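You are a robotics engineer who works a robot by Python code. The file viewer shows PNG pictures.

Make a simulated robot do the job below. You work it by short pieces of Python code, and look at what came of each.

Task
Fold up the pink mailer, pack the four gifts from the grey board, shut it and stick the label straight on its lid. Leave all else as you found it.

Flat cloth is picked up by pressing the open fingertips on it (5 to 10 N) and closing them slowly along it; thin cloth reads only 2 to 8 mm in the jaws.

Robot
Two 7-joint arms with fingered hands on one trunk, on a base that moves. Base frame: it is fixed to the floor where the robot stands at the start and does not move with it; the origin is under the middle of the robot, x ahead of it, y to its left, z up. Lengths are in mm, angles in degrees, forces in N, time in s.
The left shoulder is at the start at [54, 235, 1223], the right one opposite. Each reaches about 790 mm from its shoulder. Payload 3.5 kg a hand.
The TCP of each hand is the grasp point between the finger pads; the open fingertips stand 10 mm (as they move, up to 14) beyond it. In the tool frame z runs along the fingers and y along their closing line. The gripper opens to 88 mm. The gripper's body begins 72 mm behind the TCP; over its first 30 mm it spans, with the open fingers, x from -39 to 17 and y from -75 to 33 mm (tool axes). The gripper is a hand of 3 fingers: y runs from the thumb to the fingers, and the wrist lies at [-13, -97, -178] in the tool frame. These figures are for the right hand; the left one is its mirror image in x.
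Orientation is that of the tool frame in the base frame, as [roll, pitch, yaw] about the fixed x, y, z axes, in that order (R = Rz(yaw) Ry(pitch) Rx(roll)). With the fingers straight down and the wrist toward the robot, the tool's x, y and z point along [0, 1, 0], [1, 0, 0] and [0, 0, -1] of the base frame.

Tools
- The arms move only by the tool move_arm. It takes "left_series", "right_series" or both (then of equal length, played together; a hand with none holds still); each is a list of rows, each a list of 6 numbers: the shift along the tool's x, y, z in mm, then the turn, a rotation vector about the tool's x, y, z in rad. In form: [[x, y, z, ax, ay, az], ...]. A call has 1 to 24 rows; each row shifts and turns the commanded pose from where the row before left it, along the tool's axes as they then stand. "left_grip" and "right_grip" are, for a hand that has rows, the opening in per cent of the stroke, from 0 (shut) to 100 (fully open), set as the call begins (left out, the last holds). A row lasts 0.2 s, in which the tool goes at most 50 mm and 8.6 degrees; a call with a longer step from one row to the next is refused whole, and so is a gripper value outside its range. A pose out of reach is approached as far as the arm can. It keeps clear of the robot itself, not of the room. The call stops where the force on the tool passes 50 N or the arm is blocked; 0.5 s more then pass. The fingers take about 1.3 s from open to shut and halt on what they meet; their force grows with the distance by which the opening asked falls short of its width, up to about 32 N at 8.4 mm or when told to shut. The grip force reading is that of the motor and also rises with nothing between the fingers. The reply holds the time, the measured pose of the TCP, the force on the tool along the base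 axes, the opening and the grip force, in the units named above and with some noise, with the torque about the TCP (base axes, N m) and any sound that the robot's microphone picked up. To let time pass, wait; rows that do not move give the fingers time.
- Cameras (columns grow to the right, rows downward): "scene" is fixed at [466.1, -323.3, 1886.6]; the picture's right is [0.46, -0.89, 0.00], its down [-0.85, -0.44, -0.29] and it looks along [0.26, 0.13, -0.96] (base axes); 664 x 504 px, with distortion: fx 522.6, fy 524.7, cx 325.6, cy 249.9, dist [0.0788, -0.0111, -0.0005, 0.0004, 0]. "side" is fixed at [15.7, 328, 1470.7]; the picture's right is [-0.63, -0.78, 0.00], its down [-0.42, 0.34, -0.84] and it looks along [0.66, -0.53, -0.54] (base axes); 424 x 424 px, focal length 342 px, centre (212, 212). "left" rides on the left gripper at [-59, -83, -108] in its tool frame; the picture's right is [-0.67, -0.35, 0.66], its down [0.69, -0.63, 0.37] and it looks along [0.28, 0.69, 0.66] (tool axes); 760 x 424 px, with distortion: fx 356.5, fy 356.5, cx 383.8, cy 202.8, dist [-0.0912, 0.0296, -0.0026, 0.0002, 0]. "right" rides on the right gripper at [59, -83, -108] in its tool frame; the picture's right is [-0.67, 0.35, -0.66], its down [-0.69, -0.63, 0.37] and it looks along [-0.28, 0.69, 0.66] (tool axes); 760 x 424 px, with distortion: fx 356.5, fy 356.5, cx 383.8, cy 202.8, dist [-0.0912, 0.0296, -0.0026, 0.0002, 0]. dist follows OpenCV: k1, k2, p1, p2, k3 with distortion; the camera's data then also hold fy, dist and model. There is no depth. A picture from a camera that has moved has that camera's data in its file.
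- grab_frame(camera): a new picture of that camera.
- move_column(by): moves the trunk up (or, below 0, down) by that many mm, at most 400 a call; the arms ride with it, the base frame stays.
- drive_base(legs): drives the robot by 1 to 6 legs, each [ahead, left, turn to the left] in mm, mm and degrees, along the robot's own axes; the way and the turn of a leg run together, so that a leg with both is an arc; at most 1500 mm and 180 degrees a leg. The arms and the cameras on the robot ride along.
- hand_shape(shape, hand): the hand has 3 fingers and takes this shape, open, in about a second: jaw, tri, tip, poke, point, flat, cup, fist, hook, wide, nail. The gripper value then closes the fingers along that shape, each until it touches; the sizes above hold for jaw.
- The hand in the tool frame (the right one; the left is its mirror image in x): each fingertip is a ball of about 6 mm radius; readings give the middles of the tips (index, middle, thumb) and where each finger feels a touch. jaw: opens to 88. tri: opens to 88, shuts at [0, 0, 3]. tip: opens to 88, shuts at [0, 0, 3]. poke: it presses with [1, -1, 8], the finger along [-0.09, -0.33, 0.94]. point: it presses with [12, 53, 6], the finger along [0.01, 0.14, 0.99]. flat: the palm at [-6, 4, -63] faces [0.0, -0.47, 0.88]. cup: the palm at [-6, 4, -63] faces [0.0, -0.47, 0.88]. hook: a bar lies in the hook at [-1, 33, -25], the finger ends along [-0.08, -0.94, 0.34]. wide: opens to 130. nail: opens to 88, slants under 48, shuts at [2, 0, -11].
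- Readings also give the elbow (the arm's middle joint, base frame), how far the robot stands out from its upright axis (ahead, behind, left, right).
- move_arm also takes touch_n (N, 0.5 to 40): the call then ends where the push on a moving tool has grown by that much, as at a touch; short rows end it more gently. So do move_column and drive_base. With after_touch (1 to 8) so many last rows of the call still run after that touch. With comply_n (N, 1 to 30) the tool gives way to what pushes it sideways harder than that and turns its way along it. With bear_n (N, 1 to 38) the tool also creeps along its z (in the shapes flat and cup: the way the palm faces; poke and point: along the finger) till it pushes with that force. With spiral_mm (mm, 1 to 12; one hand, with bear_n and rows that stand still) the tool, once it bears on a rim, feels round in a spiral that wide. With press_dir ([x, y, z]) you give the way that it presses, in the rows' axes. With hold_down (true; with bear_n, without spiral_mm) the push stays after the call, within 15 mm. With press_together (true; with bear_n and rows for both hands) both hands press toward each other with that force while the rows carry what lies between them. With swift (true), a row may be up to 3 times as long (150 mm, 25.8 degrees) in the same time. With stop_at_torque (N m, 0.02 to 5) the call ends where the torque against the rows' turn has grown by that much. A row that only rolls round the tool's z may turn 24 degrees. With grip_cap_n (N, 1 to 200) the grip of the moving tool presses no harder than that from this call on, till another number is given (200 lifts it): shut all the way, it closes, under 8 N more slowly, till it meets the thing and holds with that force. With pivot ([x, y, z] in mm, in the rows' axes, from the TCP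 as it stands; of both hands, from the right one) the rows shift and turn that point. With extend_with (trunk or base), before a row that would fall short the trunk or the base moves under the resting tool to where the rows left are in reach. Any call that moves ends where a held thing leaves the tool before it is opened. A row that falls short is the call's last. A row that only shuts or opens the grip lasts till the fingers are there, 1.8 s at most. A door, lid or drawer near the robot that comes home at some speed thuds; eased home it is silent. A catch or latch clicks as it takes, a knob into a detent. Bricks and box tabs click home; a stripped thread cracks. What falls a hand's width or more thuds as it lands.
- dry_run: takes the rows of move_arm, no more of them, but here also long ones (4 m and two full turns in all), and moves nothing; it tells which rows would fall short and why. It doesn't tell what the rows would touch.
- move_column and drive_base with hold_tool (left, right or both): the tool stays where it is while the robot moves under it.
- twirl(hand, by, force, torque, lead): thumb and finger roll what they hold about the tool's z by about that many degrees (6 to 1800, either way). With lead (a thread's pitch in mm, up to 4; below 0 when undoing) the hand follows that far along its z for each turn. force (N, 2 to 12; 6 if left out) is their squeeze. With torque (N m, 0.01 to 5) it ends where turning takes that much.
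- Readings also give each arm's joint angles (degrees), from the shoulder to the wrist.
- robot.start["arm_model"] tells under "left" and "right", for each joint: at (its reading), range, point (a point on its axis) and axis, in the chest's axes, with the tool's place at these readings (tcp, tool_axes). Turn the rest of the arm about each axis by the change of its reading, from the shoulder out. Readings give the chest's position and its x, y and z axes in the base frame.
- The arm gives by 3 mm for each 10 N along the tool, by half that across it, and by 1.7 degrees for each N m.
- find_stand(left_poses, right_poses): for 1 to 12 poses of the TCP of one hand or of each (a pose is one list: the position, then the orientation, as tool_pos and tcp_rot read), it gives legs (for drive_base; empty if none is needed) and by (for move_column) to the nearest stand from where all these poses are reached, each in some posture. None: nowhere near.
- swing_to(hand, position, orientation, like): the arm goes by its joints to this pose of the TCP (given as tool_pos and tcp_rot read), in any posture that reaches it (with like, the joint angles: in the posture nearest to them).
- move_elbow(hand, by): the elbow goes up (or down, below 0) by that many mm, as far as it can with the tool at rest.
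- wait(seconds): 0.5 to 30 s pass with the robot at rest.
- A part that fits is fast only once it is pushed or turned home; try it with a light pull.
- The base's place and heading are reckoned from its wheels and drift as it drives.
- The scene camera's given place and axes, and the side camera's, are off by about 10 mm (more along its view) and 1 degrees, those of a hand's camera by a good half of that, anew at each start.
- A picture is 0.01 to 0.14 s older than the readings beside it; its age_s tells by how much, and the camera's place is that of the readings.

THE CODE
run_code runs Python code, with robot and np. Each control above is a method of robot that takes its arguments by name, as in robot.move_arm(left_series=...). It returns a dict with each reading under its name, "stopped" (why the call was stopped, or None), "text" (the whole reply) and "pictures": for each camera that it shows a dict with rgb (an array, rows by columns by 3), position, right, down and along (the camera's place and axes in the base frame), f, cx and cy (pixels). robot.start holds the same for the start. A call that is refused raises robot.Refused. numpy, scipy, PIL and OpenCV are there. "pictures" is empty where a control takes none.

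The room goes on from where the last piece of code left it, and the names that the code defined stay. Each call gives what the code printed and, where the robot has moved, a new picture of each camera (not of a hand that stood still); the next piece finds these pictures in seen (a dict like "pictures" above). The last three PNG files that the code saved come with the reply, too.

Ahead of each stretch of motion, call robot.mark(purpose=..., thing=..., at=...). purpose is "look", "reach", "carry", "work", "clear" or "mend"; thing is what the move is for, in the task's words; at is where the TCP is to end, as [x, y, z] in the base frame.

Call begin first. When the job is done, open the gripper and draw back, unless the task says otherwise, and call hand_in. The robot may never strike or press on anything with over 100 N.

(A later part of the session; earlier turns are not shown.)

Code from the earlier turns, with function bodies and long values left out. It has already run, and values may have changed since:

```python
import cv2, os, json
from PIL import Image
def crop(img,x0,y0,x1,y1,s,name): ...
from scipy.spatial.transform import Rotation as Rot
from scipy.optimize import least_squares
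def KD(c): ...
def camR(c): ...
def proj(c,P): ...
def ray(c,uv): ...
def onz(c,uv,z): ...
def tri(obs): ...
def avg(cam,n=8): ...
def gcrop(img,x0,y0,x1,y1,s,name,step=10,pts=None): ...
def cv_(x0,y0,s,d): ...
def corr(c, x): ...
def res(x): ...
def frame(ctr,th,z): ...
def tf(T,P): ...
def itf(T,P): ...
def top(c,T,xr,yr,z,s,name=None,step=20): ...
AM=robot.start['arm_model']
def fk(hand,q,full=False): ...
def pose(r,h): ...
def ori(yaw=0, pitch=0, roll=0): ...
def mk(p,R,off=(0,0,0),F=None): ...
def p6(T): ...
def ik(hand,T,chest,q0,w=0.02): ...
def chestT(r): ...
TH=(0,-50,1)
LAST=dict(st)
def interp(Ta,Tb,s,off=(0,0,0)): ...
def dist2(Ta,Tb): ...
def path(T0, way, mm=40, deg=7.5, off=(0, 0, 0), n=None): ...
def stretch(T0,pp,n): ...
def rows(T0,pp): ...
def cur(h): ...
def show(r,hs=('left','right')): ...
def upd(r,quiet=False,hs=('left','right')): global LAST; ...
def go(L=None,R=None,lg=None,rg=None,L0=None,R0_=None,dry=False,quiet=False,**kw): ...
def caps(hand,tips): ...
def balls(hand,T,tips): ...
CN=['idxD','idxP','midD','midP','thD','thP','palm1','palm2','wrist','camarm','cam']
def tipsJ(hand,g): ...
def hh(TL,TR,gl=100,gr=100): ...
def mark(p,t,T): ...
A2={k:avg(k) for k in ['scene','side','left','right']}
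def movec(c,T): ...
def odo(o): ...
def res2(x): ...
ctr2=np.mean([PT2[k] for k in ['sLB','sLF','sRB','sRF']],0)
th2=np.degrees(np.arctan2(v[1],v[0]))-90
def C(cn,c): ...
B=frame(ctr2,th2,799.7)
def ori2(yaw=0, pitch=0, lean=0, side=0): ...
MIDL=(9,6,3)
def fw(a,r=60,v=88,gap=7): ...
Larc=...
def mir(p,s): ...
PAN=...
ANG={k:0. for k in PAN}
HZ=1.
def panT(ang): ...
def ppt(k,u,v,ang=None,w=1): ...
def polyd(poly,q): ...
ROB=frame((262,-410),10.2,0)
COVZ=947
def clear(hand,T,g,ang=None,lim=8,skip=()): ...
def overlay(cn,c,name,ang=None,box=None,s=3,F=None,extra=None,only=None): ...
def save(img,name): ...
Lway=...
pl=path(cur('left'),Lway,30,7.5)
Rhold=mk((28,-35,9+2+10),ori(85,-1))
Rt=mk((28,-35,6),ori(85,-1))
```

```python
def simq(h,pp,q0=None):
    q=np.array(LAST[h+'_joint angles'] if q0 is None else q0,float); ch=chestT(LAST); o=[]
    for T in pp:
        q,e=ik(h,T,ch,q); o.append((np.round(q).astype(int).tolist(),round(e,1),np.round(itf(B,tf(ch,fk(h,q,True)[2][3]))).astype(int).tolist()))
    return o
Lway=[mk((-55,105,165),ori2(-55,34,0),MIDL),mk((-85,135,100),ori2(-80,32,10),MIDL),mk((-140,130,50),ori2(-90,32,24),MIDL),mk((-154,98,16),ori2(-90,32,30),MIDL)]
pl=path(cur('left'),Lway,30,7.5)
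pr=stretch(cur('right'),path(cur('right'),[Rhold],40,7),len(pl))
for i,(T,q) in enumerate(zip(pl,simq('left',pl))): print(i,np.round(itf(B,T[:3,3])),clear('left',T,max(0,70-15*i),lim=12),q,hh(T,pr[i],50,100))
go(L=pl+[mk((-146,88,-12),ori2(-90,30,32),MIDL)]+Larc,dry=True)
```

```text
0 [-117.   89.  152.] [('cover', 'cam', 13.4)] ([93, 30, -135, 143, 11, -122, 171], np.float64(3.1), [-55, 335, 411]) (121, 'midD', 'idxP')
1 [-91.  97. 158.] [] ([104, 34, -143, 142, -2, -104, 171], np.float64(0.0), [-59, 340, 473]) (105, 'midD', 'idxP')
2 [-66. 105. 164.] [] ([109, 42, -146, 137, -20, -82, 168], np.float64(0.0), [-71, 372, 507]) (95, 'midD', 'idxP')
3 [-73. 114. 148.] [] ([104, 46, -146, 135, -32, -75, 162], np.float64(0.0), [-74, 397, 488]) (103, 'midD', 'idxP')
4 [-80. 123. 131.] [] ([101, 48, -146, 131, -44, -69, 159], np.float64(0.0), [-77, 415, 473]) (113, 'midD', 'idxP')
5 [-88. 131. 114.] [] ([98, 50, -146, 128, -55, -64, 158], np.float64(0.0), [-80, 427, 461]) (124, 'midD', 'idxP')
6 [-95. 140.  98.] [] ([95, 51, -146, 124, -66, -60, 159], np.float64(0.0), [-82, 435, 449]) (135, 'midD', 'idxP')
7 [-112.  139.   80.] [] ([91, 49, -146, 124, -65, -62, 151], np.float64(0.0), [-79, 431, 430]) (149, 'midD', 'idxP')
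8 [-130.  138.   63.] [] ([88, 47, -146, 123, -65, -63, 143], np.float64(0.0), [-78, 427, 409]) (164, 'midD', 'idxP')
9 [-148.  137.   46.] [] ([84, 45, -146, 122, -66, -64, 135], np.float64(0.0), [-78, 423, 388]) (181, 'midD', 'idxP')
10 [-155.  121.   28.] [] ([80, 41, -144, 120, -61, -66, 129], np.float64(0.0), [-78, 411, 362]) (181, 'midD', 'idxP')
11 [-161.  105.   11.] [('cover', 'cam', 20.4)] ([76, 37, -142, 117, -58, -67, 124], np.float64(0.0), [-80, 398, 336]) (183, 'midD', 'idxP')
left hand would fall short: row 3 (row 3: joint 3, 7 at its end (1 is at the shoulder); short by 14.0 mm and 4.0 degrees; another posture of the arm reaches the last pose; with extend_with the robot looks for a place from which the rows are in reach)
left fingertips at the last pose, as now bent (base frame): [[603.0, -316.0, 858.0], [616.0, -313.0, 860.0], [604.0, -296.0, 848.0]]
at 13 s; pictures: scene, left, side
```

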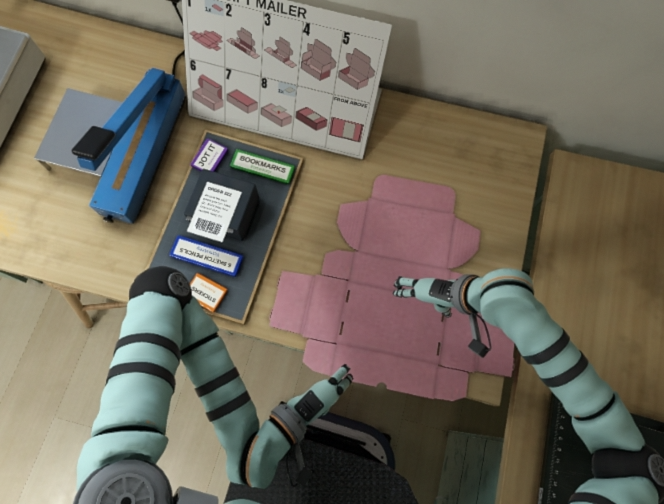

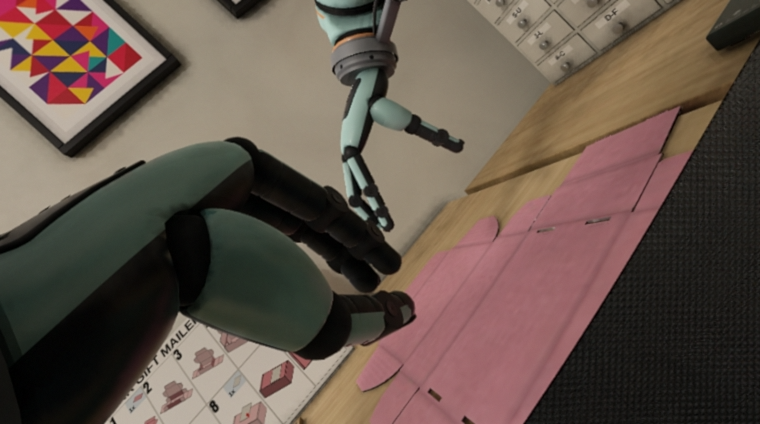

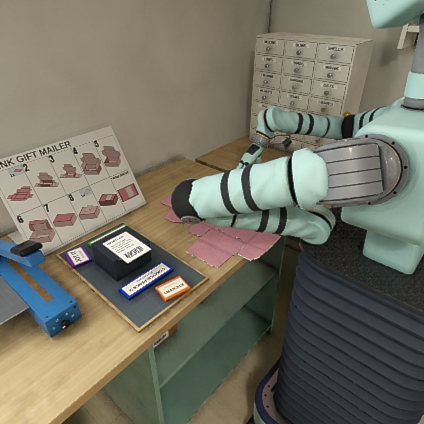

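```python
def sols(h,T,n=14,seed=0):
    rg=np.array(AM[h]['range']); ch=chestT(LAST); rs=np.random.RandomState(seed); o=[]
    for i in range(n):
        q0=np.array([rs.uniform(-20,90),rs.uniform(15,70),rs.uniform(-100,30),100,rs.uniform(-150,150),rs.choice([-70,70]),rs.uniform(-120,120)])
        q,e=ik(h,T,ch,q0)
        if e<1: o.append((np.round(itf(B,tf(ch,fk(h,q,True)[2][3]))).astype(int).tolist(),np.round(q).astype(int).tolist(),int(np.min(np.minimum(q-rg[:,0],rg[:,1]-q)))))
    return sorted(o,key=lambda t:t[0][2])
for T in [mk((-135,140,70),ori2(-90,32,18),MIDL),mk((-146,88,-12),ori2(-90,30,32),MIDL),Larc[-1],mk((0,255,5),ori(-90,20),TH)]:
    print('--')
    for s_ in sols('left',T): print(s_)
```

```text
--
([-428, 424, 128], [-12, 21, -11, 124, -124, 81, 71], 20)
([-418, 451, 138], [-10, 27, -15, 124, 102, -73, -64], 20)
([-413, 461, 143], [-10, 29, -17, 124, -116, 70, 77], 19)
([-280, 566, 262], [17, 64, -57, 125, -71, 17, 81], 18)
([-278, 567, 264], [18, 64, -58, 126, 118, -17, -91], 18)
([-257, 568, 281], [25, 67, -67, 126, 133, -11, -107], 18)
([-257, 568, 281], [25, 67, -67, 126, -52, 11, 68], 18)
([-237, 566, 298], [32, 69, -76, 126, -15, 8, 34], 18)
([-232, 565, 302], [34, 69, -78, 126, -3, 7, 23], 18)
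([-225, 564, 308], [36, 69, -81, 126, -163, -8, -170], 1)
([-225, 564, 308], [36, 69, -81, 126, -163, -8, -170], 1)
([-219, 562, 313], [39, 69, -84, 126, 28, 8, -8], 18)
([-195, 554, 333], [48, 69, -95, 126, 57, 14, -37], 18)
--
([-460, 379, 122], [-16, 13, -21, 111, -124, 65, 49], 33)
([-451, 398, 124], [-15, 17, -24, 111, 91, -59, -96], 33)
([-432, 427, 130], [-12, 23, -29, 111, -115, 51, 57], 32)
([-316, 509, 180], [10, 46, -60, 112, -89, 12, 72], 31)
([-292, 514, 192], [15, 48, -66, 112, 104, -6, -109], 31)
([-283, 516, 197], [17, 49, -69, 112, 115, -3, -120], 31)
([-277, 516, 200], [18, 49, -71, 112, -45, 2, 38], 31)
([-274, 516, 201], [19, 50, -72, 112, -24, 2, 17], 31)
([-273, 516, 202], [19, 50, -72, 112, -11, 1, 6], 31)
([-271, 516, 203], [20, 50, -73, 112, 14, 1, -20], 31)
([-264, 517, 206], [21, 50, -75, 113, 56, 3, -62], 31)
([-202, 506, 240], [38, 52, -94, 113, -84, -20, 99], 31)
--
([-330, 375, 113], [7, 13, -13, 107, -132, 88, 84], 31)
([-315, 410, 125], [9, 21, -20, 108, 100, -77, -46], 36)
([-312, 417, 128], [9, 23, -21, 108, -121, 75, 92], 36)
([-198, 510, 248], [36, 53, -63, 109, -73, 26, 99], 35)
([-187, 511, 262], [40, 54, -69, 109, 126, -22, -73], 34)
([-168, 509, 285], [47, 56, -78, 109, 142, -16, -89], 22)
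([-146, 502, 312], [55, 57, -89, 109, -9, 12, 51], 34)
([-141, 499, 319], [57, 57, -92, 109, 3, 12, 40], 34)
([-137, 497, 324], [59, 57, -94, 109, -163, -13, -141], 1)
([-137, 497, 324], [59, 57, -94, 109, -163, -13, -141], 1)
([-137, 497, 324], [59, 57, -94, 109, -163, -13, -141], 1)
([-122, 487, 342], [65, 56, -102, 109, 36, 16, 9], 34)
([-103, 468, 368], [74, 54, -113, 109, 56, 23, -10], 34)
--
([-259, 270, 131], [24, -8, 32, 89, 163, 148, 29], 1)
([-267, 426, 146], [17, 25, -7, 89, -128, 97, 76], 35)
([-265, 431, 148], [17, 26, -9, 89, 111, -95, -46], 49)
([-259, 453, 162], [18, 32, -15, 89, -118, 88, 80], 46)
([-194, 524, 272], [38, 57, -59, 90, 140, -49, -73], 24)
([-190, 524, 278], [40, 58, -61, 90, -63, 48, 80], 54)
([-173, 524, 303], [47, 60, -73, 90, 152, -42, -84], 12)
([-157, 520, 325], [54, 61, -84, 90, -36, 38, 66], 53)
([-150, 516, 335], [58, 62, -89, 90, -29, 37, 62], 53)
([-122, 496, 371], [71, 60, -109, 90, -163, -36, -120], 1)
([-122, 496, 371], [71, 60, -109, 90, -163, -36, -120], 1)
([-122, 496, 371], [71, 60, -109, 90, -163, -36, -120], 1)
([-106, 477, 391], [78, 57, -121, 90, 15, 38, 28], 25)
([-86, 446, 413], [86, 51, -136, 89, 33, 45, 13], 11)
at 13 s; pictures: none, as the robot has not moved
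```

```python
def fkT(h,q):
    P,R=fk(h,q); T=np.eye(4); T[:3,:3]=R; T[:3,3]=P; return chestT(LAST)@T
upd(robot.wait(seconds=0.5),True) if False else None
Lsw=mk((-130,135,75),ori2(-90,32,18),MIDL)
q0=np.array(LAST['left_joint angles'])
for qg in ([14,58,-48,125,-80,28,80],[14,58,-48,125,100,-28,-90]):
    q1,e=ik('left',Lsw,chestT(LAST),np.array(qg,float)); print(np.round(q1),e)
    for s in np.linspace(0,1,9):
        T=fkT('left',q0+(q1-q0)*s); print('  ',np.round(itf(B,T[:3,3])),clear('left',T,0,lim=20),hh(T,Rhold,0,100),hh(T,cur('right'),0,100))
```

```text
[ 13.  60. -50. 125. -84.  24.  89.] 0.007924429765225385
   [-145.   81.  146.] [('cover', 'cam', 3.5)] (175, 'midD', 'palm1') (159, 'midP', 'idxP')
   [-145.   55.  145.] [('cover', 'cam', 13.4)] (160, 'idxD', 'cam') (146, 'midP', 'idxP')
   [-140.   34.  152.] [('cover', 'cam', 20.7)] (140, 'idxD', 'cam') (134, 'midP', 'palm1')
   [-133.   22.  164.] [('cover', 'cam', 21.5)] (129, 'idxD', 'cam') (122, 'midP', 'palm1')
   [-127.   21.  171.] [('cover', 'cam', 13.3)] (127, 'midD', 'cam') (117, 'midP', 'palm1')
   [-124.   32.  167.] [('cover', 'cam', -3.4)] (134, 'midD', 'cam') (121, 'midP', 'palm1')
   [-125.   54.  148.] [('cover', 'cam', -2.2)] (146, 'midD', 'palm1') (132, 'midD', 'idxP')
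   [-130.   90.  114.] [('cover', 'cam', 24.8)] (156, 'midD', 'palm1') (153, 'midD', 'idxD')
   [-138.  142.   72.] [] (182, 'midD', 'idxP') (191, 'midP', 'idxD')
[ 12.  60. -49. 125. 108. -25. -78.] 0.002949984730251877
   [-145.   81.  146.] [('cover', 'cam', 3.5)] (175, 'midD', 'palm1') (159, 'midP', 'idxP')
   [-153.  109.   81.] [('cover', 'cam', -27.0)] (174, 'midP', 'palm1') (172, 'midP', 'idxD')
   [-181.  134.   36.] [('cover', 'cam', -27.0)] (193, 'midP', 'idxP') (205, 'midP', 'idxD')
   [-215.  148.   12.] [('cover', 'cam', -27.0)] (224, 'palm2', 'idxP') (239, 'palm2', 'idxD')
   [-244.  148.    7.] [('cover', 'cam', -27.0)] (249, 'palm2', 'idxP') (247, 'wrist', 'idxP')
   [-256.  137.   16.] [('cover', 'cam', -21.1)] (255, 'wrist', 'idxP') (246, 'wrist', 'idxP')
   [-243.  123.   34.] [('cover', 'palm1', -8.9)] (252, 'palm2', 'idxP') (242, 'wrist', 'idxP')
   [-201.  120.   54.] [('cover', 'palm1', 24.8)] (224, 'midP', 'idxP') (230, 'palm2', 'idxD')
   [-138.  142.   72.] [] (182, 'midD', 'idxP') (191, 'midP', 'idxD')
at 13 s; pictures: none, as the robot has not moved
```

```python
def swing(h,T,q):
    pp=[float(v) for v in p6(T)]
    return upd(robot.swing_to(hand=h,position=pp[:3],orientation=pp[3:],like=[float(v) for v in q]),hs=(h,))
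Lsw=mk((-100,135,110),ori2(-90,30,10),MIDL)
q1,e=ik('left',Lsw,chestT(LAST),np.array([18,60,-50,125,-80,30,80.])); print(np.round(q1),e)
cl=[clear('left',fkT('left',q0+(q1-q0)*s),0,lim=20) for s in np.linspace(0,1,9)]; print(cl)
if all(c[2]>2 for l in cl for c in l):
    mark('reach','pink mailer',Lsw); swing('left',Lsw,q1)
    pl=path(cur('left'),[mk((-140,125,50),ori2(-90,32,24),MIDL),mk((-154,98,16),ori2(-90,32,30),MIDL)],25,7.5)
    go(L=pl+[mk((-146,88,-12),ori2(-90,30,32),MIDL)]+Larc,dry=True)
```

```text
[ 24.  64. -51. 126. -84.  28. 106.] 0.014753578695297925
[[('cover', 'cam', 3.5)], [('cover', 'cam', 17.9)], [], [], [], [], [], [], []]
t 16.9 stopped None
left tcpB [-108.   142.3  107.4] F [1.  0.2 0.8] w 0.0 ff 32.1 tipsB [[-113.1, 144.4, 104.4], [-99.2, 140.8, 107.3], [-106.8, 141.0, 109.1]] q [24.0, 64.0, -51.0, 126.0, -83.0, 28.0, 105.0] elb [308.0, 97.0, 1076.0]
every row is in reach
left fingertips at the last pose, as now bent (base frame): [[600.0, -304.0, 856.0], [615.0, -304.0, 858.0], [607.0, -306.0, 860.0]]
at 17 s; pictures: scene, left, side
```

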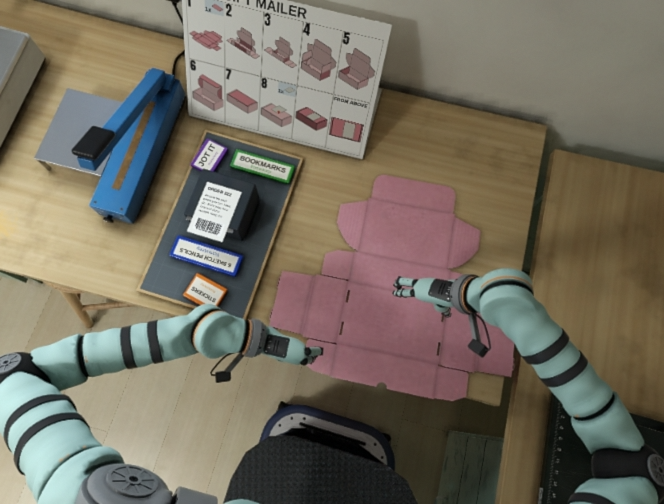

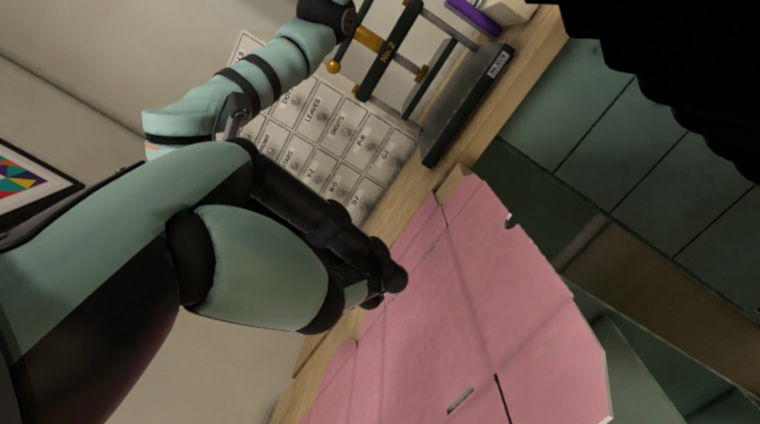

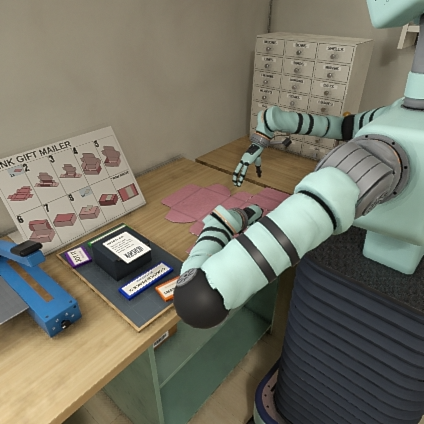

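```python
class Halt(Exception): pass
def go(L=None,R=None,lg=None,rg=None,L0=None,R0_=None,dry=False,quiet=False,check=True,**kw):
    a={}
    n=max(len(L or []),len(R or []))
    if L: T0=cur('left') if L0 is None else L0; L=stretch(T0,L,n); a['left_series']=rows(T0,L)
    if R: T0=cur('right') if R0_ is None else R0_; R=stretch(T0,R,n); a['right_series']=rows(T0,R)
    if dry or check:
        r=robot.dry_run(**a)
        if dry: print(r['text']); return r
        if 'every row is in reach' not in r['text']: print(r['text']); raise Halt('dry run')
    if lg is not None: a['left_grip']=lg
    if rg is not None: a['right_grip']=rg
    r=robot.move_arm(**a,**kw)
    upd(r,quiet,[h for h,p in (('left',L),('right',R)) if p])
    if 'out of reach' in r['text'] or (r['stopped'] and 'touch_n' not in kw):
        if quiet: show(r)
        raise Halt('short')
    return r
mark('reach','pink mailer',Rhold)
go(L=pl,R=path(cur('right'),[Rhold],30,7))
mark('work','pink mailer',mk((28,-35,11),ori(85,-1)))
r=go(R=path(cur('right'),[Rt],3,7),touch_n=3)
```

```text
t 18.3 stopped None
left tcpB [-162.5  102.8   11.9] F [ 0.2 -0.1 -0.6] w 0.0 ff 31.9 tipsB [[-166.2, 104.7, 7.3], [-154.2, 101.2, 14.9], [-163.0, 100.6, 14.8]] q [9.0, 50.0, -59.0, 119.0, -90.0, 13.0, 76.0] elb [257.0, 50.0, 996.0]
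right tcpB [ 27.4 -36.4  20.1] F [-1.3 -0.2  0.7] w 87.5 ff 0.0 tipsB [[26.2, 12.6, 16.0], [40.2, 13.6, 16.4], [23.1, -85.6, 19.9]] q [45.0, 33.0, -47.0, 82.0, 100.0, -76.0, -31.0] elb [581.0, -717.0, 1026.0]
  > left joints allow a turn about the tool's z of: [190.0, -90.0]
  > right joints allow a turn about the tool's z of: [130.0, -200.0]
t 19.7 stopped stopped in row 5 (right hand): the force on the tool changed by as much as was asked; the commanded pose now lies on the row's line, as far along as the tool got
right tcpB [ 28.  -34.6  13.9] F [ 0.7  0.3 -0.2] w 87.5 ff 0.0 tipsB [[27.0, 14.4, 9.9], [41.0, 15.4, 10.5], [23.6, -83.8, 13.6]] q [44.0, 32.0, -47.0, 81.0, 99.0, -75.0, -32.0] elb [577.0, -713.0, 1024.0]
  > right_touch: [-, [-5.7, 51.7, 10.0], -]
  > right joints allow a turn about the tool's z of: [130.0, -200.0]
  > stopped in row 5 (right hand): the force on the tool changed by as much as was asked; the commanded pose now lies on the row's line, as far along as the tool got
at 20 s; pictures: scene, right, left, side
```

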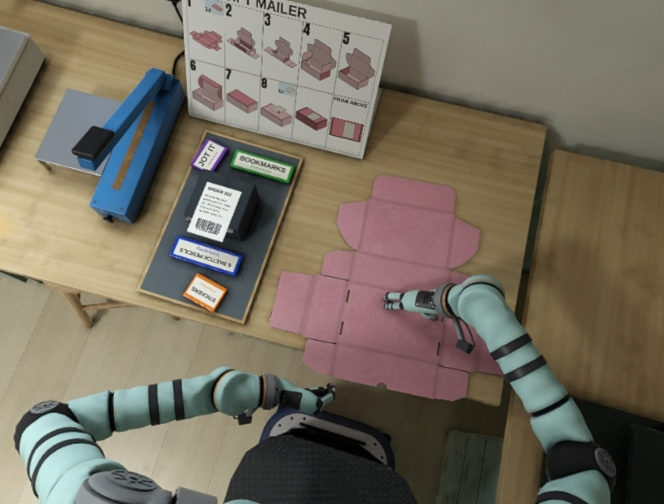

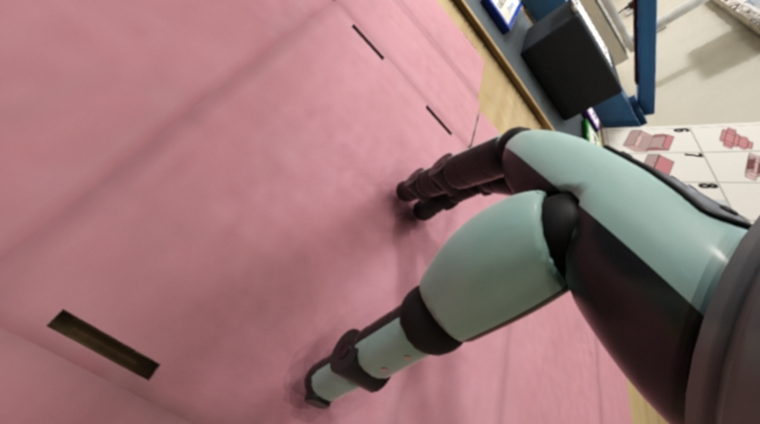

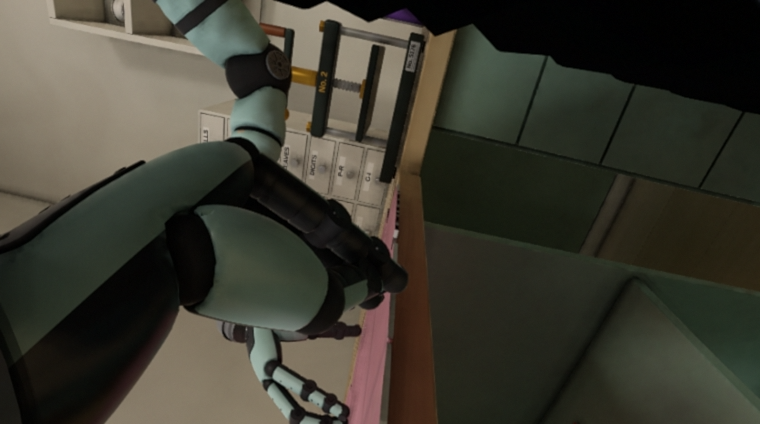

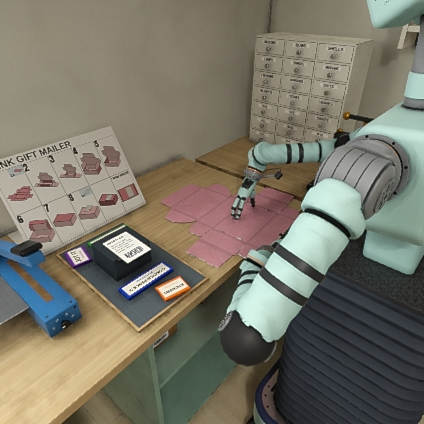

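```python
B=frame(ctr2,th2,800.5)
r=go(R=[mk((28,-35,11.5),ori(85,1)),mk((28,-35,11.5),ori(85,1))],bear_n=12,hold_down=True)
Larc=[mk(fw(a,r_),ori2(-90,30,ln),MIDL) for a,r_,ln in [(-2,68,32),(8,65,32),(20,62,30),(32,60,28),(44,60,25),(56,59,21),(68,58,17),(80,58,13),(90,58,9),(100,58,5)]]
mark('work','front wall of the pink mailer',Larc[-1])
r=go(L=path(cur('left'),[mk((-147,88,-12),ori2(-90,30,32),MIDL)],16)+Larc)
show(r,('right',))
```

```text
t 20.4 stopped None
right tcpB [ 28.7 -33.5  10.3] F [-0.  -1.2 11. ] w 87.4 ff 0.1 tipsB [[27.7, 15.7, 8.5], [41.6, 16.7, 9.1], [23.4, -84.8, 7.8]] q [43.0, 32.0, -46.0, 79.0, 101.0, -74.0, -36.0] elb [574.0, -711.0, 1020.0]
  > right_still pressing with: 12
  > right_touch: [-, [-7.8, 52.3, 8.7], [0.2, -51.6, 5.5]]
  > right joints allow a turn about the tool's z of: [130.0, -200.0]
t 23.3 stopped None
left tcpB [-72.9  94.3  59.9] F [-2.5  0.7  4. ] w 0.0 ff 31.8 tipsB [[-78.2, 96.4, 57.3], [-63.8, 94.3, 58.7], [-72.1, 92.1, 62.7]] q [27.0, 48.0, -51.0, 110.0, -88.0, 37.0, 104.0] elb [348.0, 49.0, 1018.0]
  > left_touch: [-, [14.6, 10.8, -2.8], -]
  > right_still pressing with: 12
  > right_touch: [-, [-8.1, 54.0, 9.2], [3.0, -54.6, 6.0]]
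  > left joints allow a turn about the tool's z of: [220.0, -10.0]
t 23.3 stopped None
right tcpB [ 30.3 -35.   10.4] F [ 2.7 -0.  11.4] w 79.9 ff 0.0 tipsB [[29.3, 14.1, 8.4], [42.8, 16.3, 8.7], [24.8, -83.5, 8.4]] q [43.0, 32.0, -46.0, 79.0, 101.0, -74.0, -36.0] elb [574.0, -714.0, 1023.0]
  > left_touch: [-, [14.6, 10.8, -2.8], -]
  > right_still pressing with: 12
  > right_touch: [-, [-8.1, 54.0, 9.2], [3.0, -54.6, 6.0]]
  > left joints allow a turn about the tool's z of: [220.0, -10.0]
at 23 s; pictures: scene, right, left, side
```

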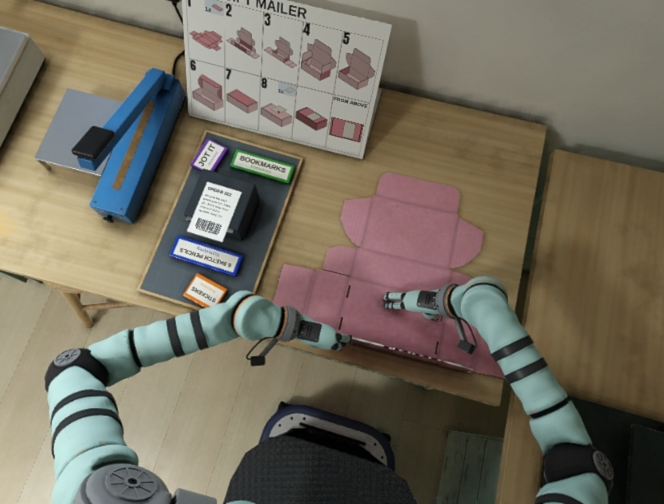

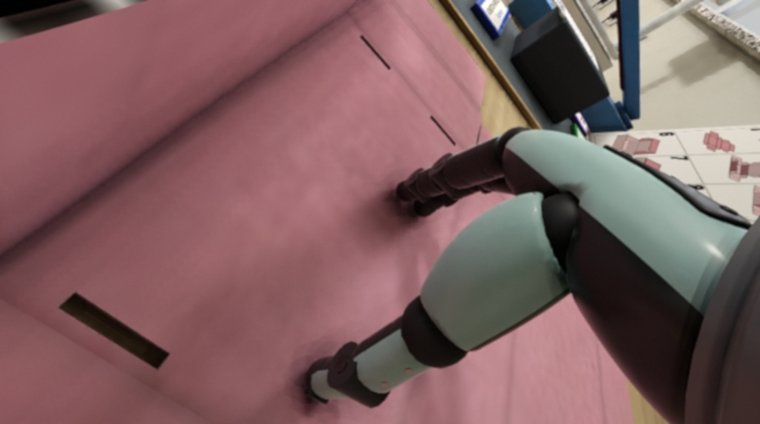

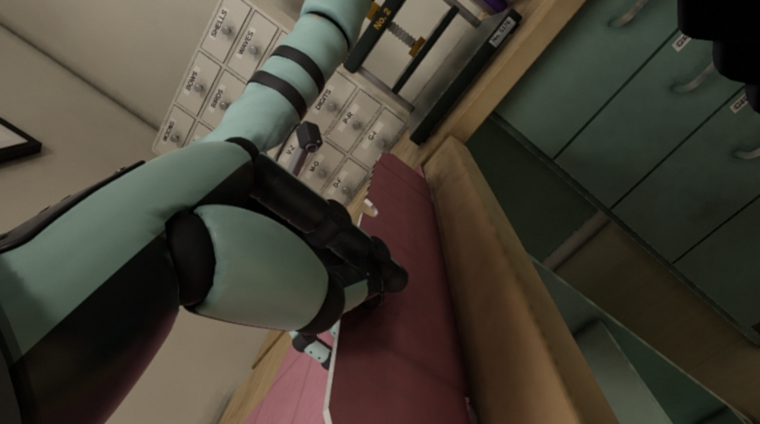

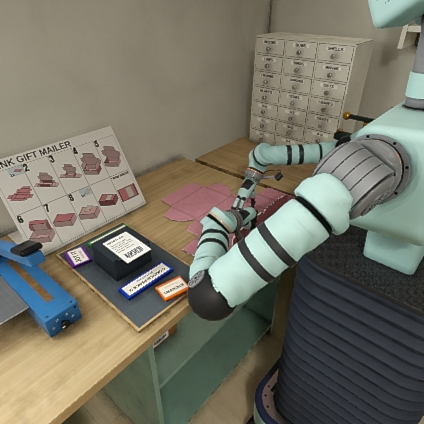

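```python
def snap(n=4,cs=('scene','side','left','right')):
    global A
    A={k:avg(k,n) for k in cs}; return A
snap()
def pinkmask(rgb):
    f=rgb.astype(float)+1; r,g,b=f[...,0],f[...,1],f[...,2]
    return (r-g)/(r+g+b),(b-g)/(r+g+b)
def fit(ob,free,pose=True,ang=None,F=None,sig=None):
    # ob: list of (cam, panel, (u,v[,w]), (px,py))
    ang=dict(ANG if ang is None else ang); F0=B if F is None else F; CC={k:C(k,A[k]) for k in A}
    def un(x):
        a=dict(ang); 
        for i,k in enumerate(free): a[k]=x[3+i]
        return a,F0@frame(x[:2],x[2],0)
    def f(x):
        a,F=un(x); T=panT(a); r=[]
        for cn,k,p,uv in ob: r+=list((proj(CC[cn],tf(F@T[k],[p[0],p[1],p[2] if len(p)>2 else 1.5]))[0]-np.array(uv))*(1 if cn in('scene','side') else 0.5))
        return np.r_[r,x[:3]*(0.02 if pose else 100),0.005*(x[3:]-[ang[k] for k in free])]
    s=least_squares(f,np.r_[0,0,0,[ang[k] for k in free]],loss='soft_l1'); a,F=un(s.x)
    print('shift',np.round(s.x[:3],1),{k:round(a[k],1) for k in free},'res',np.round(s.fun[:2*len(ob)].reshape(-1,2),1).tolist()); return a,F
ANG['fw']=100
overlay('scene',A['scene'],'a.png',box=(260,160,520,410),s=4.5 if 0 else 4)
gcrop(A['scene']['rgb'],260,160,520,410,4,'b.png')
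gcrop(A['left']['rgb'],240,130,500,424,4,'c.png')
```

```text
at 27 s; pictures: a.png, b.png, c.png
```

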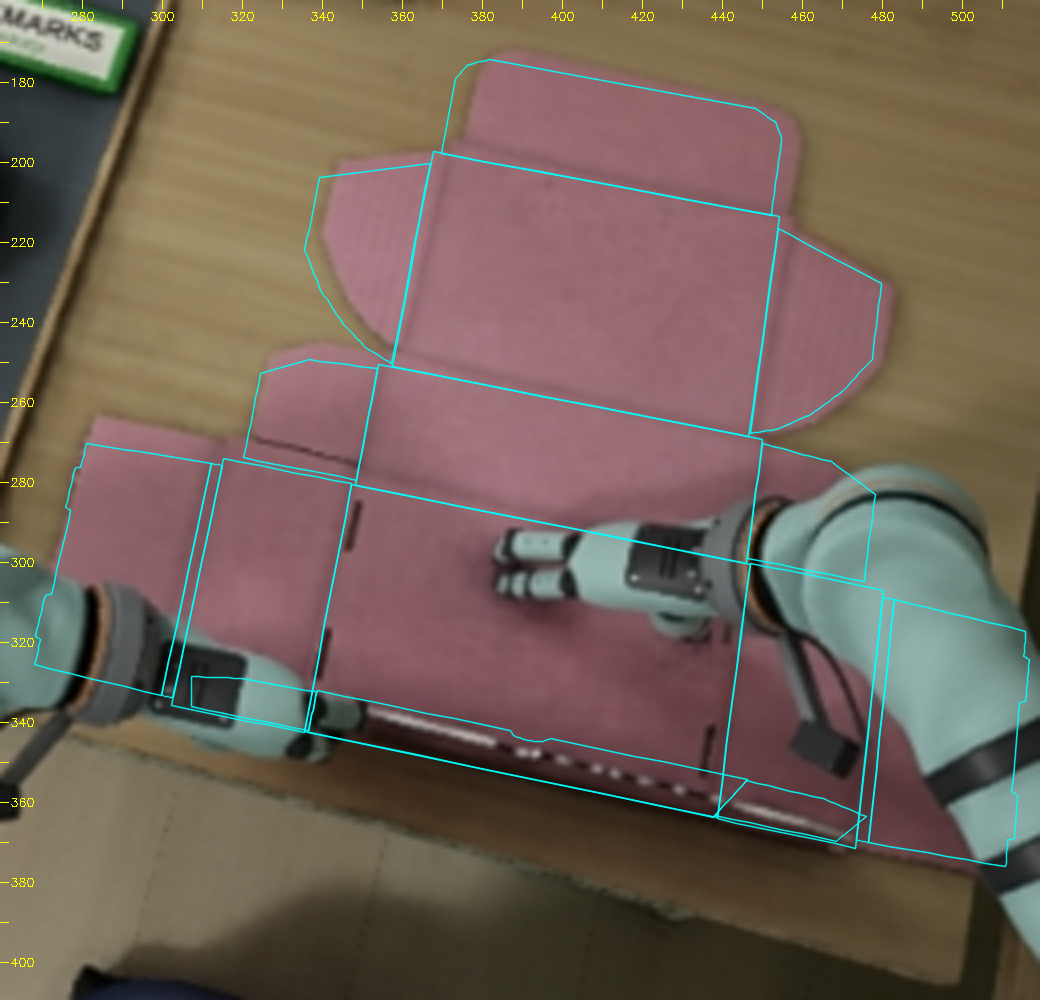

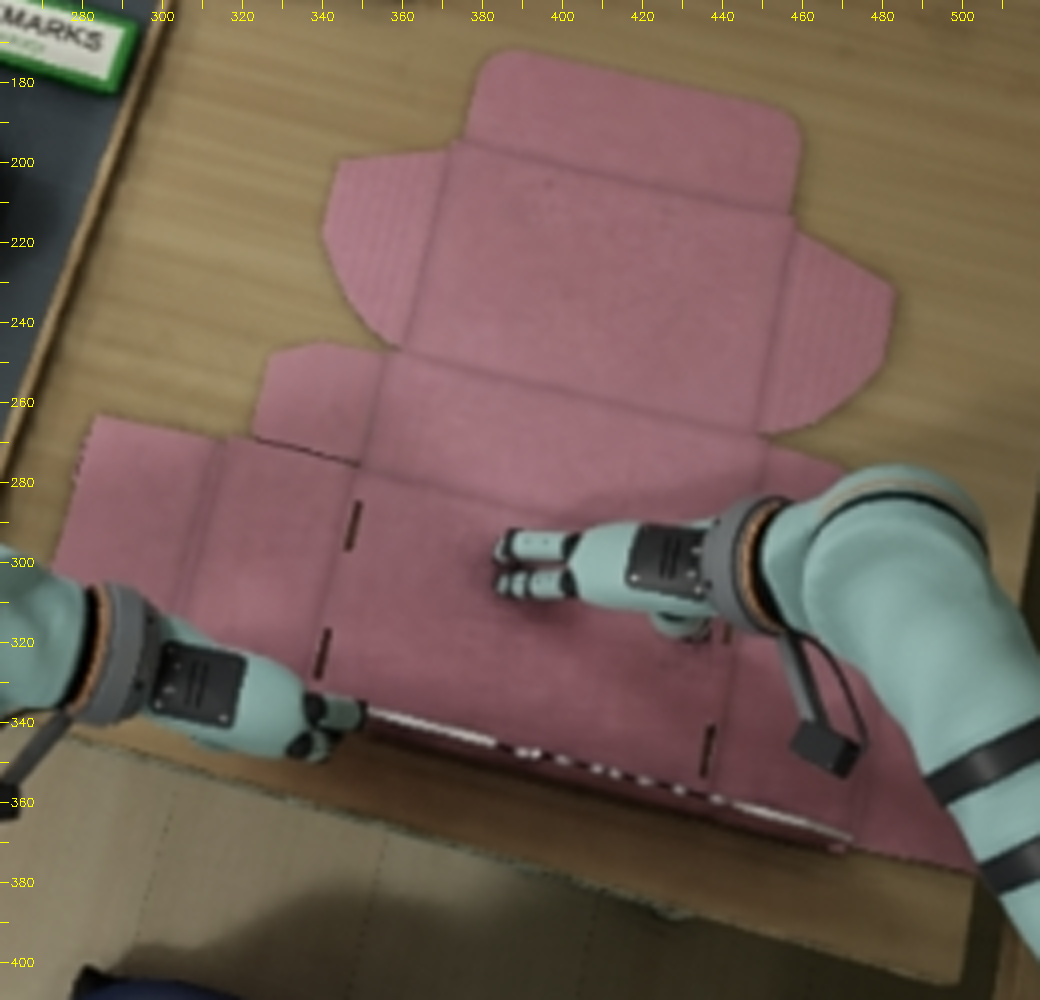

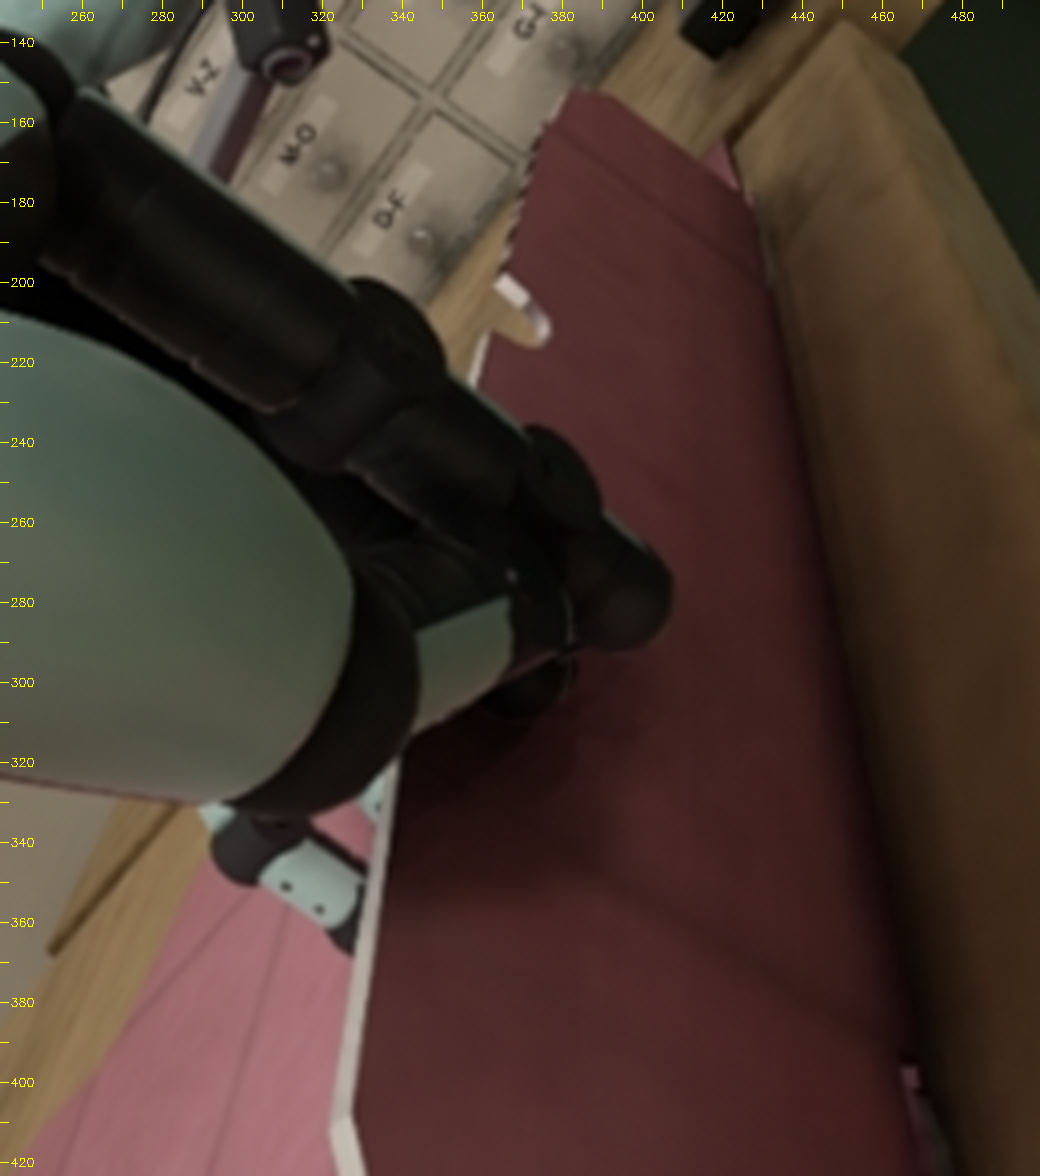

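```python
def px(x0,y0,s): return lambda X,Y:(x0+X/s-.5,y0+Y/s-.5)
p=px(260,160,4); q=px(240,130,4)
ob=[('scene','floor',(35,101.5),p(354,526)),('scene','floor',(-35,101.5),p(323,653)),('scene','floor',(-35,-101.5),p(708,751)),('scene','iL',(60.5,251),p(97,414)),('scene','wL',(236,157),p(340,160)),('scene','wR',(236,-157),p(897,289)),
 ('scene','fw',(-125,0),p(528,752)),('scene','eFR',(-117.5,-167),p(850,837)),('left','fw',(-125,0),q(550,332)),('left','eFL',(-130.5,142.5),q(342,1118))]
ANG,B=fit(ob,['fw','eFL','eFR'])
print(itf(B,tf(cur('left'),LAST['left_fingertips'])))
overlay('left',A['left'],'a.png',box=(240,130,500,424),s=3)
```

```text
shift [ 5.6  1.  -2.4] {'fw': np.float64(88.4), 'eFL': np.float64(4.0), 'eFR': np.float64(0.2)} res [[0.4, -0.1], [0.6, 0.2], [0.5, -0.2], [-0.2, 0.3], [-0.0, 0.2], [0.2, -0.1], [-2.6, -0.5], [1.5, 0.1], [0.3, -0.2], [0.4, 0.6]]
[[-87.81525459  91.71207651  57.3173137 ]
 [-73.3086177   90.21863662  58.66532088]
 [-81.51325138  87.67235935  62.67785852]]
at 27 s; pictures: a.png
```

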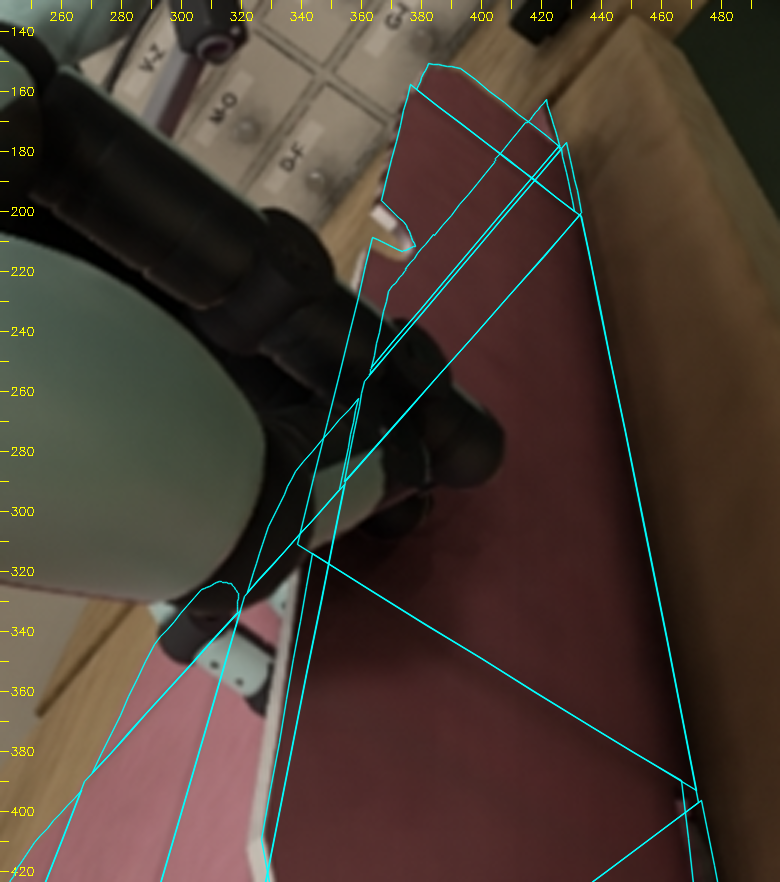

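```python
arc=[mk(fw(a,r_,84),ori2(-90,30,ln),MIDL) for a,r_,ln in [(98,56,3),(108,55,1),(118,55,0),(118,55,0)]]
back=[mk(fw(a,r_,84),ori2(-90,30,ln),MIDL) for a,r_,ln in [(104,56,1),(90,57,3),(76,58,5),(64,59,6)]]
mark('work','front wall of the pink mailer',back[-1])
r=go(L=arc+back)
snap(3)
overlay('scene',A['scene'],'a.png',box=(260,250,520,410),s=4)
overlay('left',A['left'],'b.png',box=(200,80,560,424),s=3,only=['fw','eFL','eFR'])
```

```text
t 29.8 stopped None
left tcpB [-106.8   90.9   47.7] F [-0.7  1.   1.8] w 0.0 ff 31.7 tipsB [[-112.1, 92.9, 45.0], [-97.6, 89.5, 47.0], [-106.0, 88.6, 50.5]] q [25.0, 48.0, -53.0, 111.0, -88.0, 36.0, 101.0] elb [334.0, 50.0, 1016.0]
  > left_touch: [-, [16.1, 14.9, -6.7], -]
  > right_still pressing with: 12
  > right_touch: [-, [-7.9, 50.5, 10.8], [3.2, -50.6, 6.9]]
  > left joints allow a turn about the tool's z of: [220.0, -10.0]
at 31 s; pictures: scene, left, side, a.png, b.png
```

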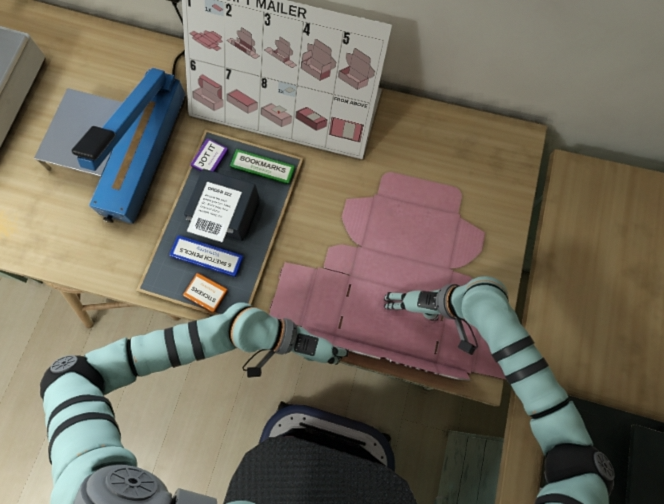

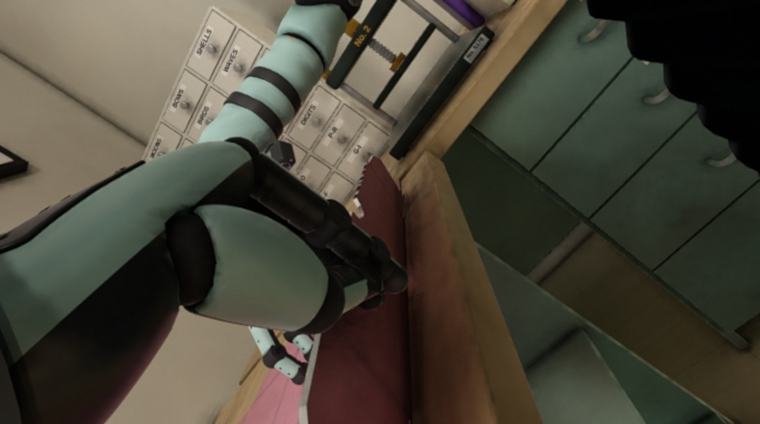

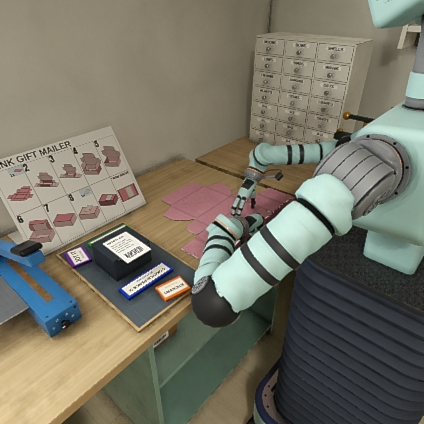

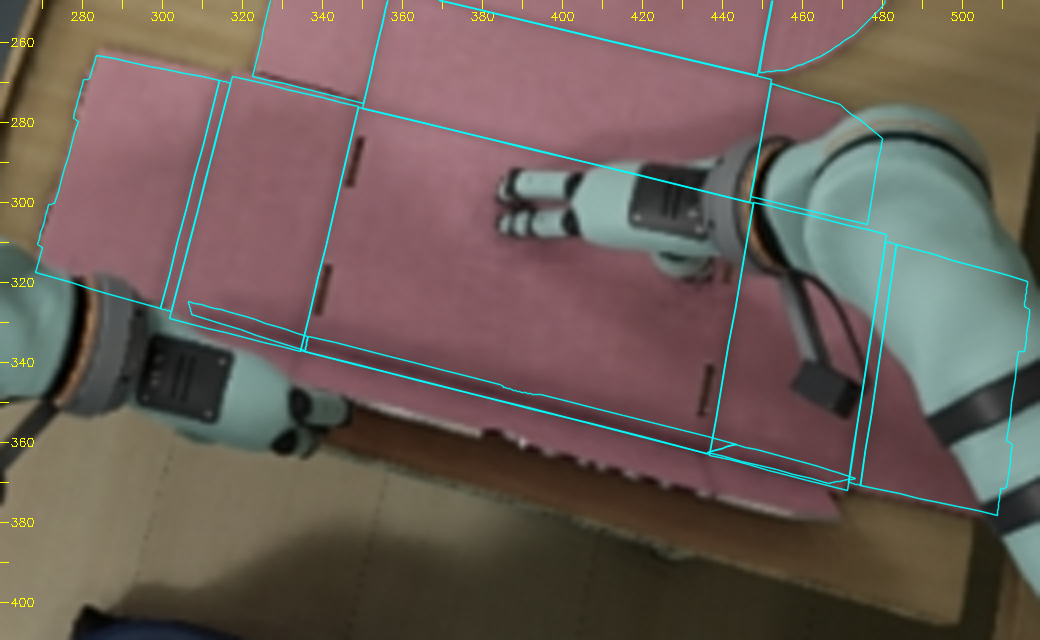

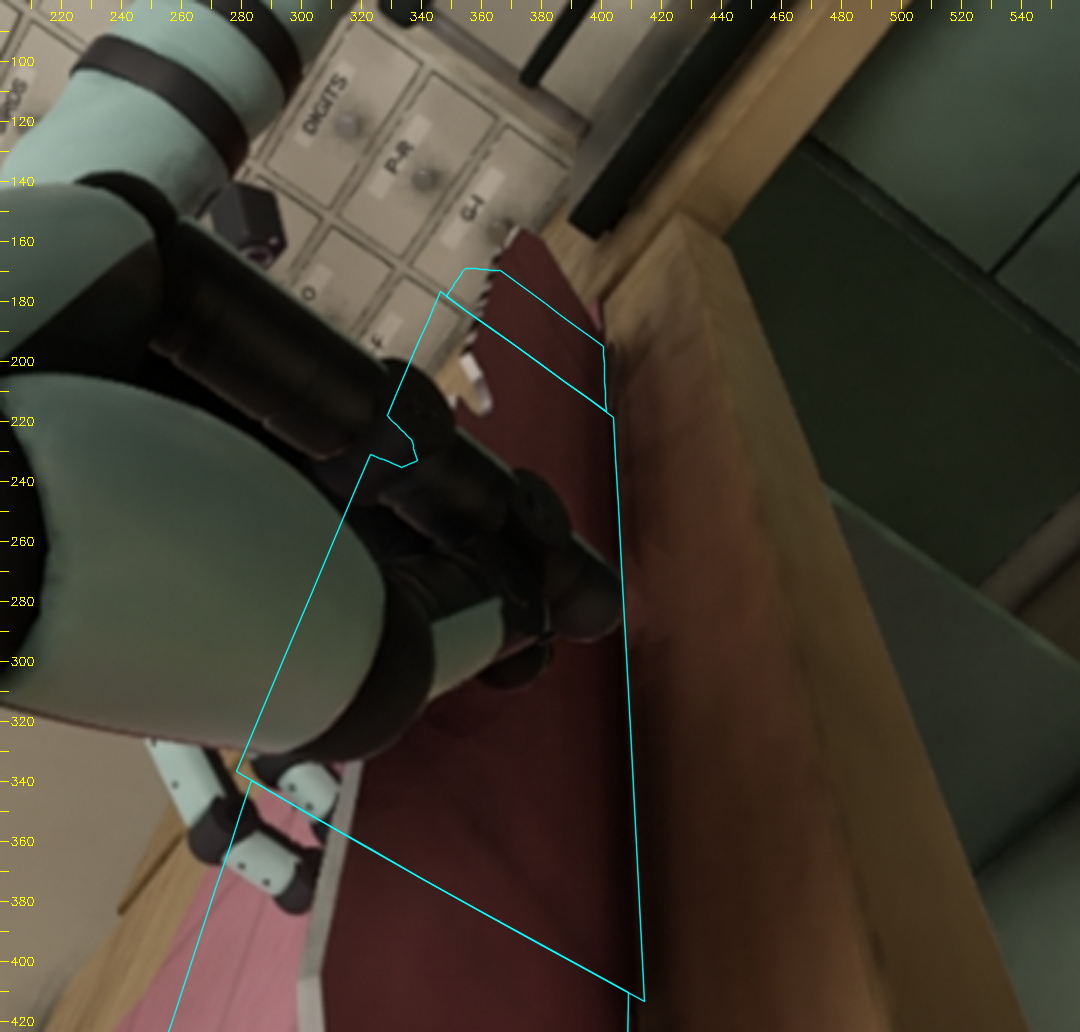

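```python
r=upd(robot.wait(seconds=1.0))
back=[mk(fw(a,r_,84),ori2(-90,30,ln),MIDL) for a,r_,ln in [(52,60,8),(40,61,10),(32,62,12),(32,62,12),(32,62,12),(32,62,12)]]
mark('work','front wall of the pink mailer',back[-1])
r=go(L=back)
snap(3)
ANG['fw']=55; ANG['eFL']=0
overlay('scene',A['scene'],'a.png',box=(260,250,520,410),s=4)
overlay('left',A['left'],'b.png',box=(200,80,560,424),s=3,only=['fw','eFL','eFR'])
```

```text
t 34.0 stopped None
left tcpB [-106.5   90.8   47.7] F [-0.8  0.5  0.2] w 0.0 ff 31.9 tipsB [[-111.8, 92.8, 45.0], [-97.3, 89.4, 47.0], [-105.7, 88.5, 50.5]] q [25.0, 48.0, -53.0, 111.0, -88.0, 36.0, 100.0] elb [334.0, 50.0, 1016.0]
right tcpB [ 25.4 -34.9  11. ] F [ 1.4 -1.6 13. ] w 77.9 ff 0.0 tipsB [[22.5, 14.2, 9.0], [36.4, 14.5, 8.3], [22.1, -80.2, 8.9]] q [43.0, 32.0, -46.0, 79.0, 101.0, -74.0, -36.0] elb [575.0, -715.0, 1019.0]
  > left_mean force: [-1.39, -0.01, 0.49]
  > left_touch: [-, [16.7, 14.1, -8.0], -]
  > right_mean force: [1.78, -1.69, 11.94]
  > right_still pressing with: 12
  > right_touch: [-, [-8.0, 52.4, 10.4], [4.3, -51.2, 7.5]]
t 35.3 stopped None
left tcpB [-130.9   91.1   27.5] F [-0.4 -0.8  0.5] w 0.0 ff 32.0 tipsB [[-135.8, 93.1, 24.3], [-121.6, 89.7, 27.7], [-130.3, 88.9, 30.4]] q [20.0, 48.0, -54.0, 113.0, -91.0, 31.0, 95.0] elb [312.0, 49.0, 1004.0]
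  > left_mean force: [-0.34, 0.02, 0.46]
  > right_mean force: [2.27, -1.67, 12.44]
  > right_still pressing with: 12
  > right_touch: [-, [-8.3, 52.2, 8.6], [4.2, -50.9, 6.6]]
  > left joints allow a turn about the tool's z of: [210.0, -60.0]
at 36 s; pictures: scene, left, side, a.png, b.png
```

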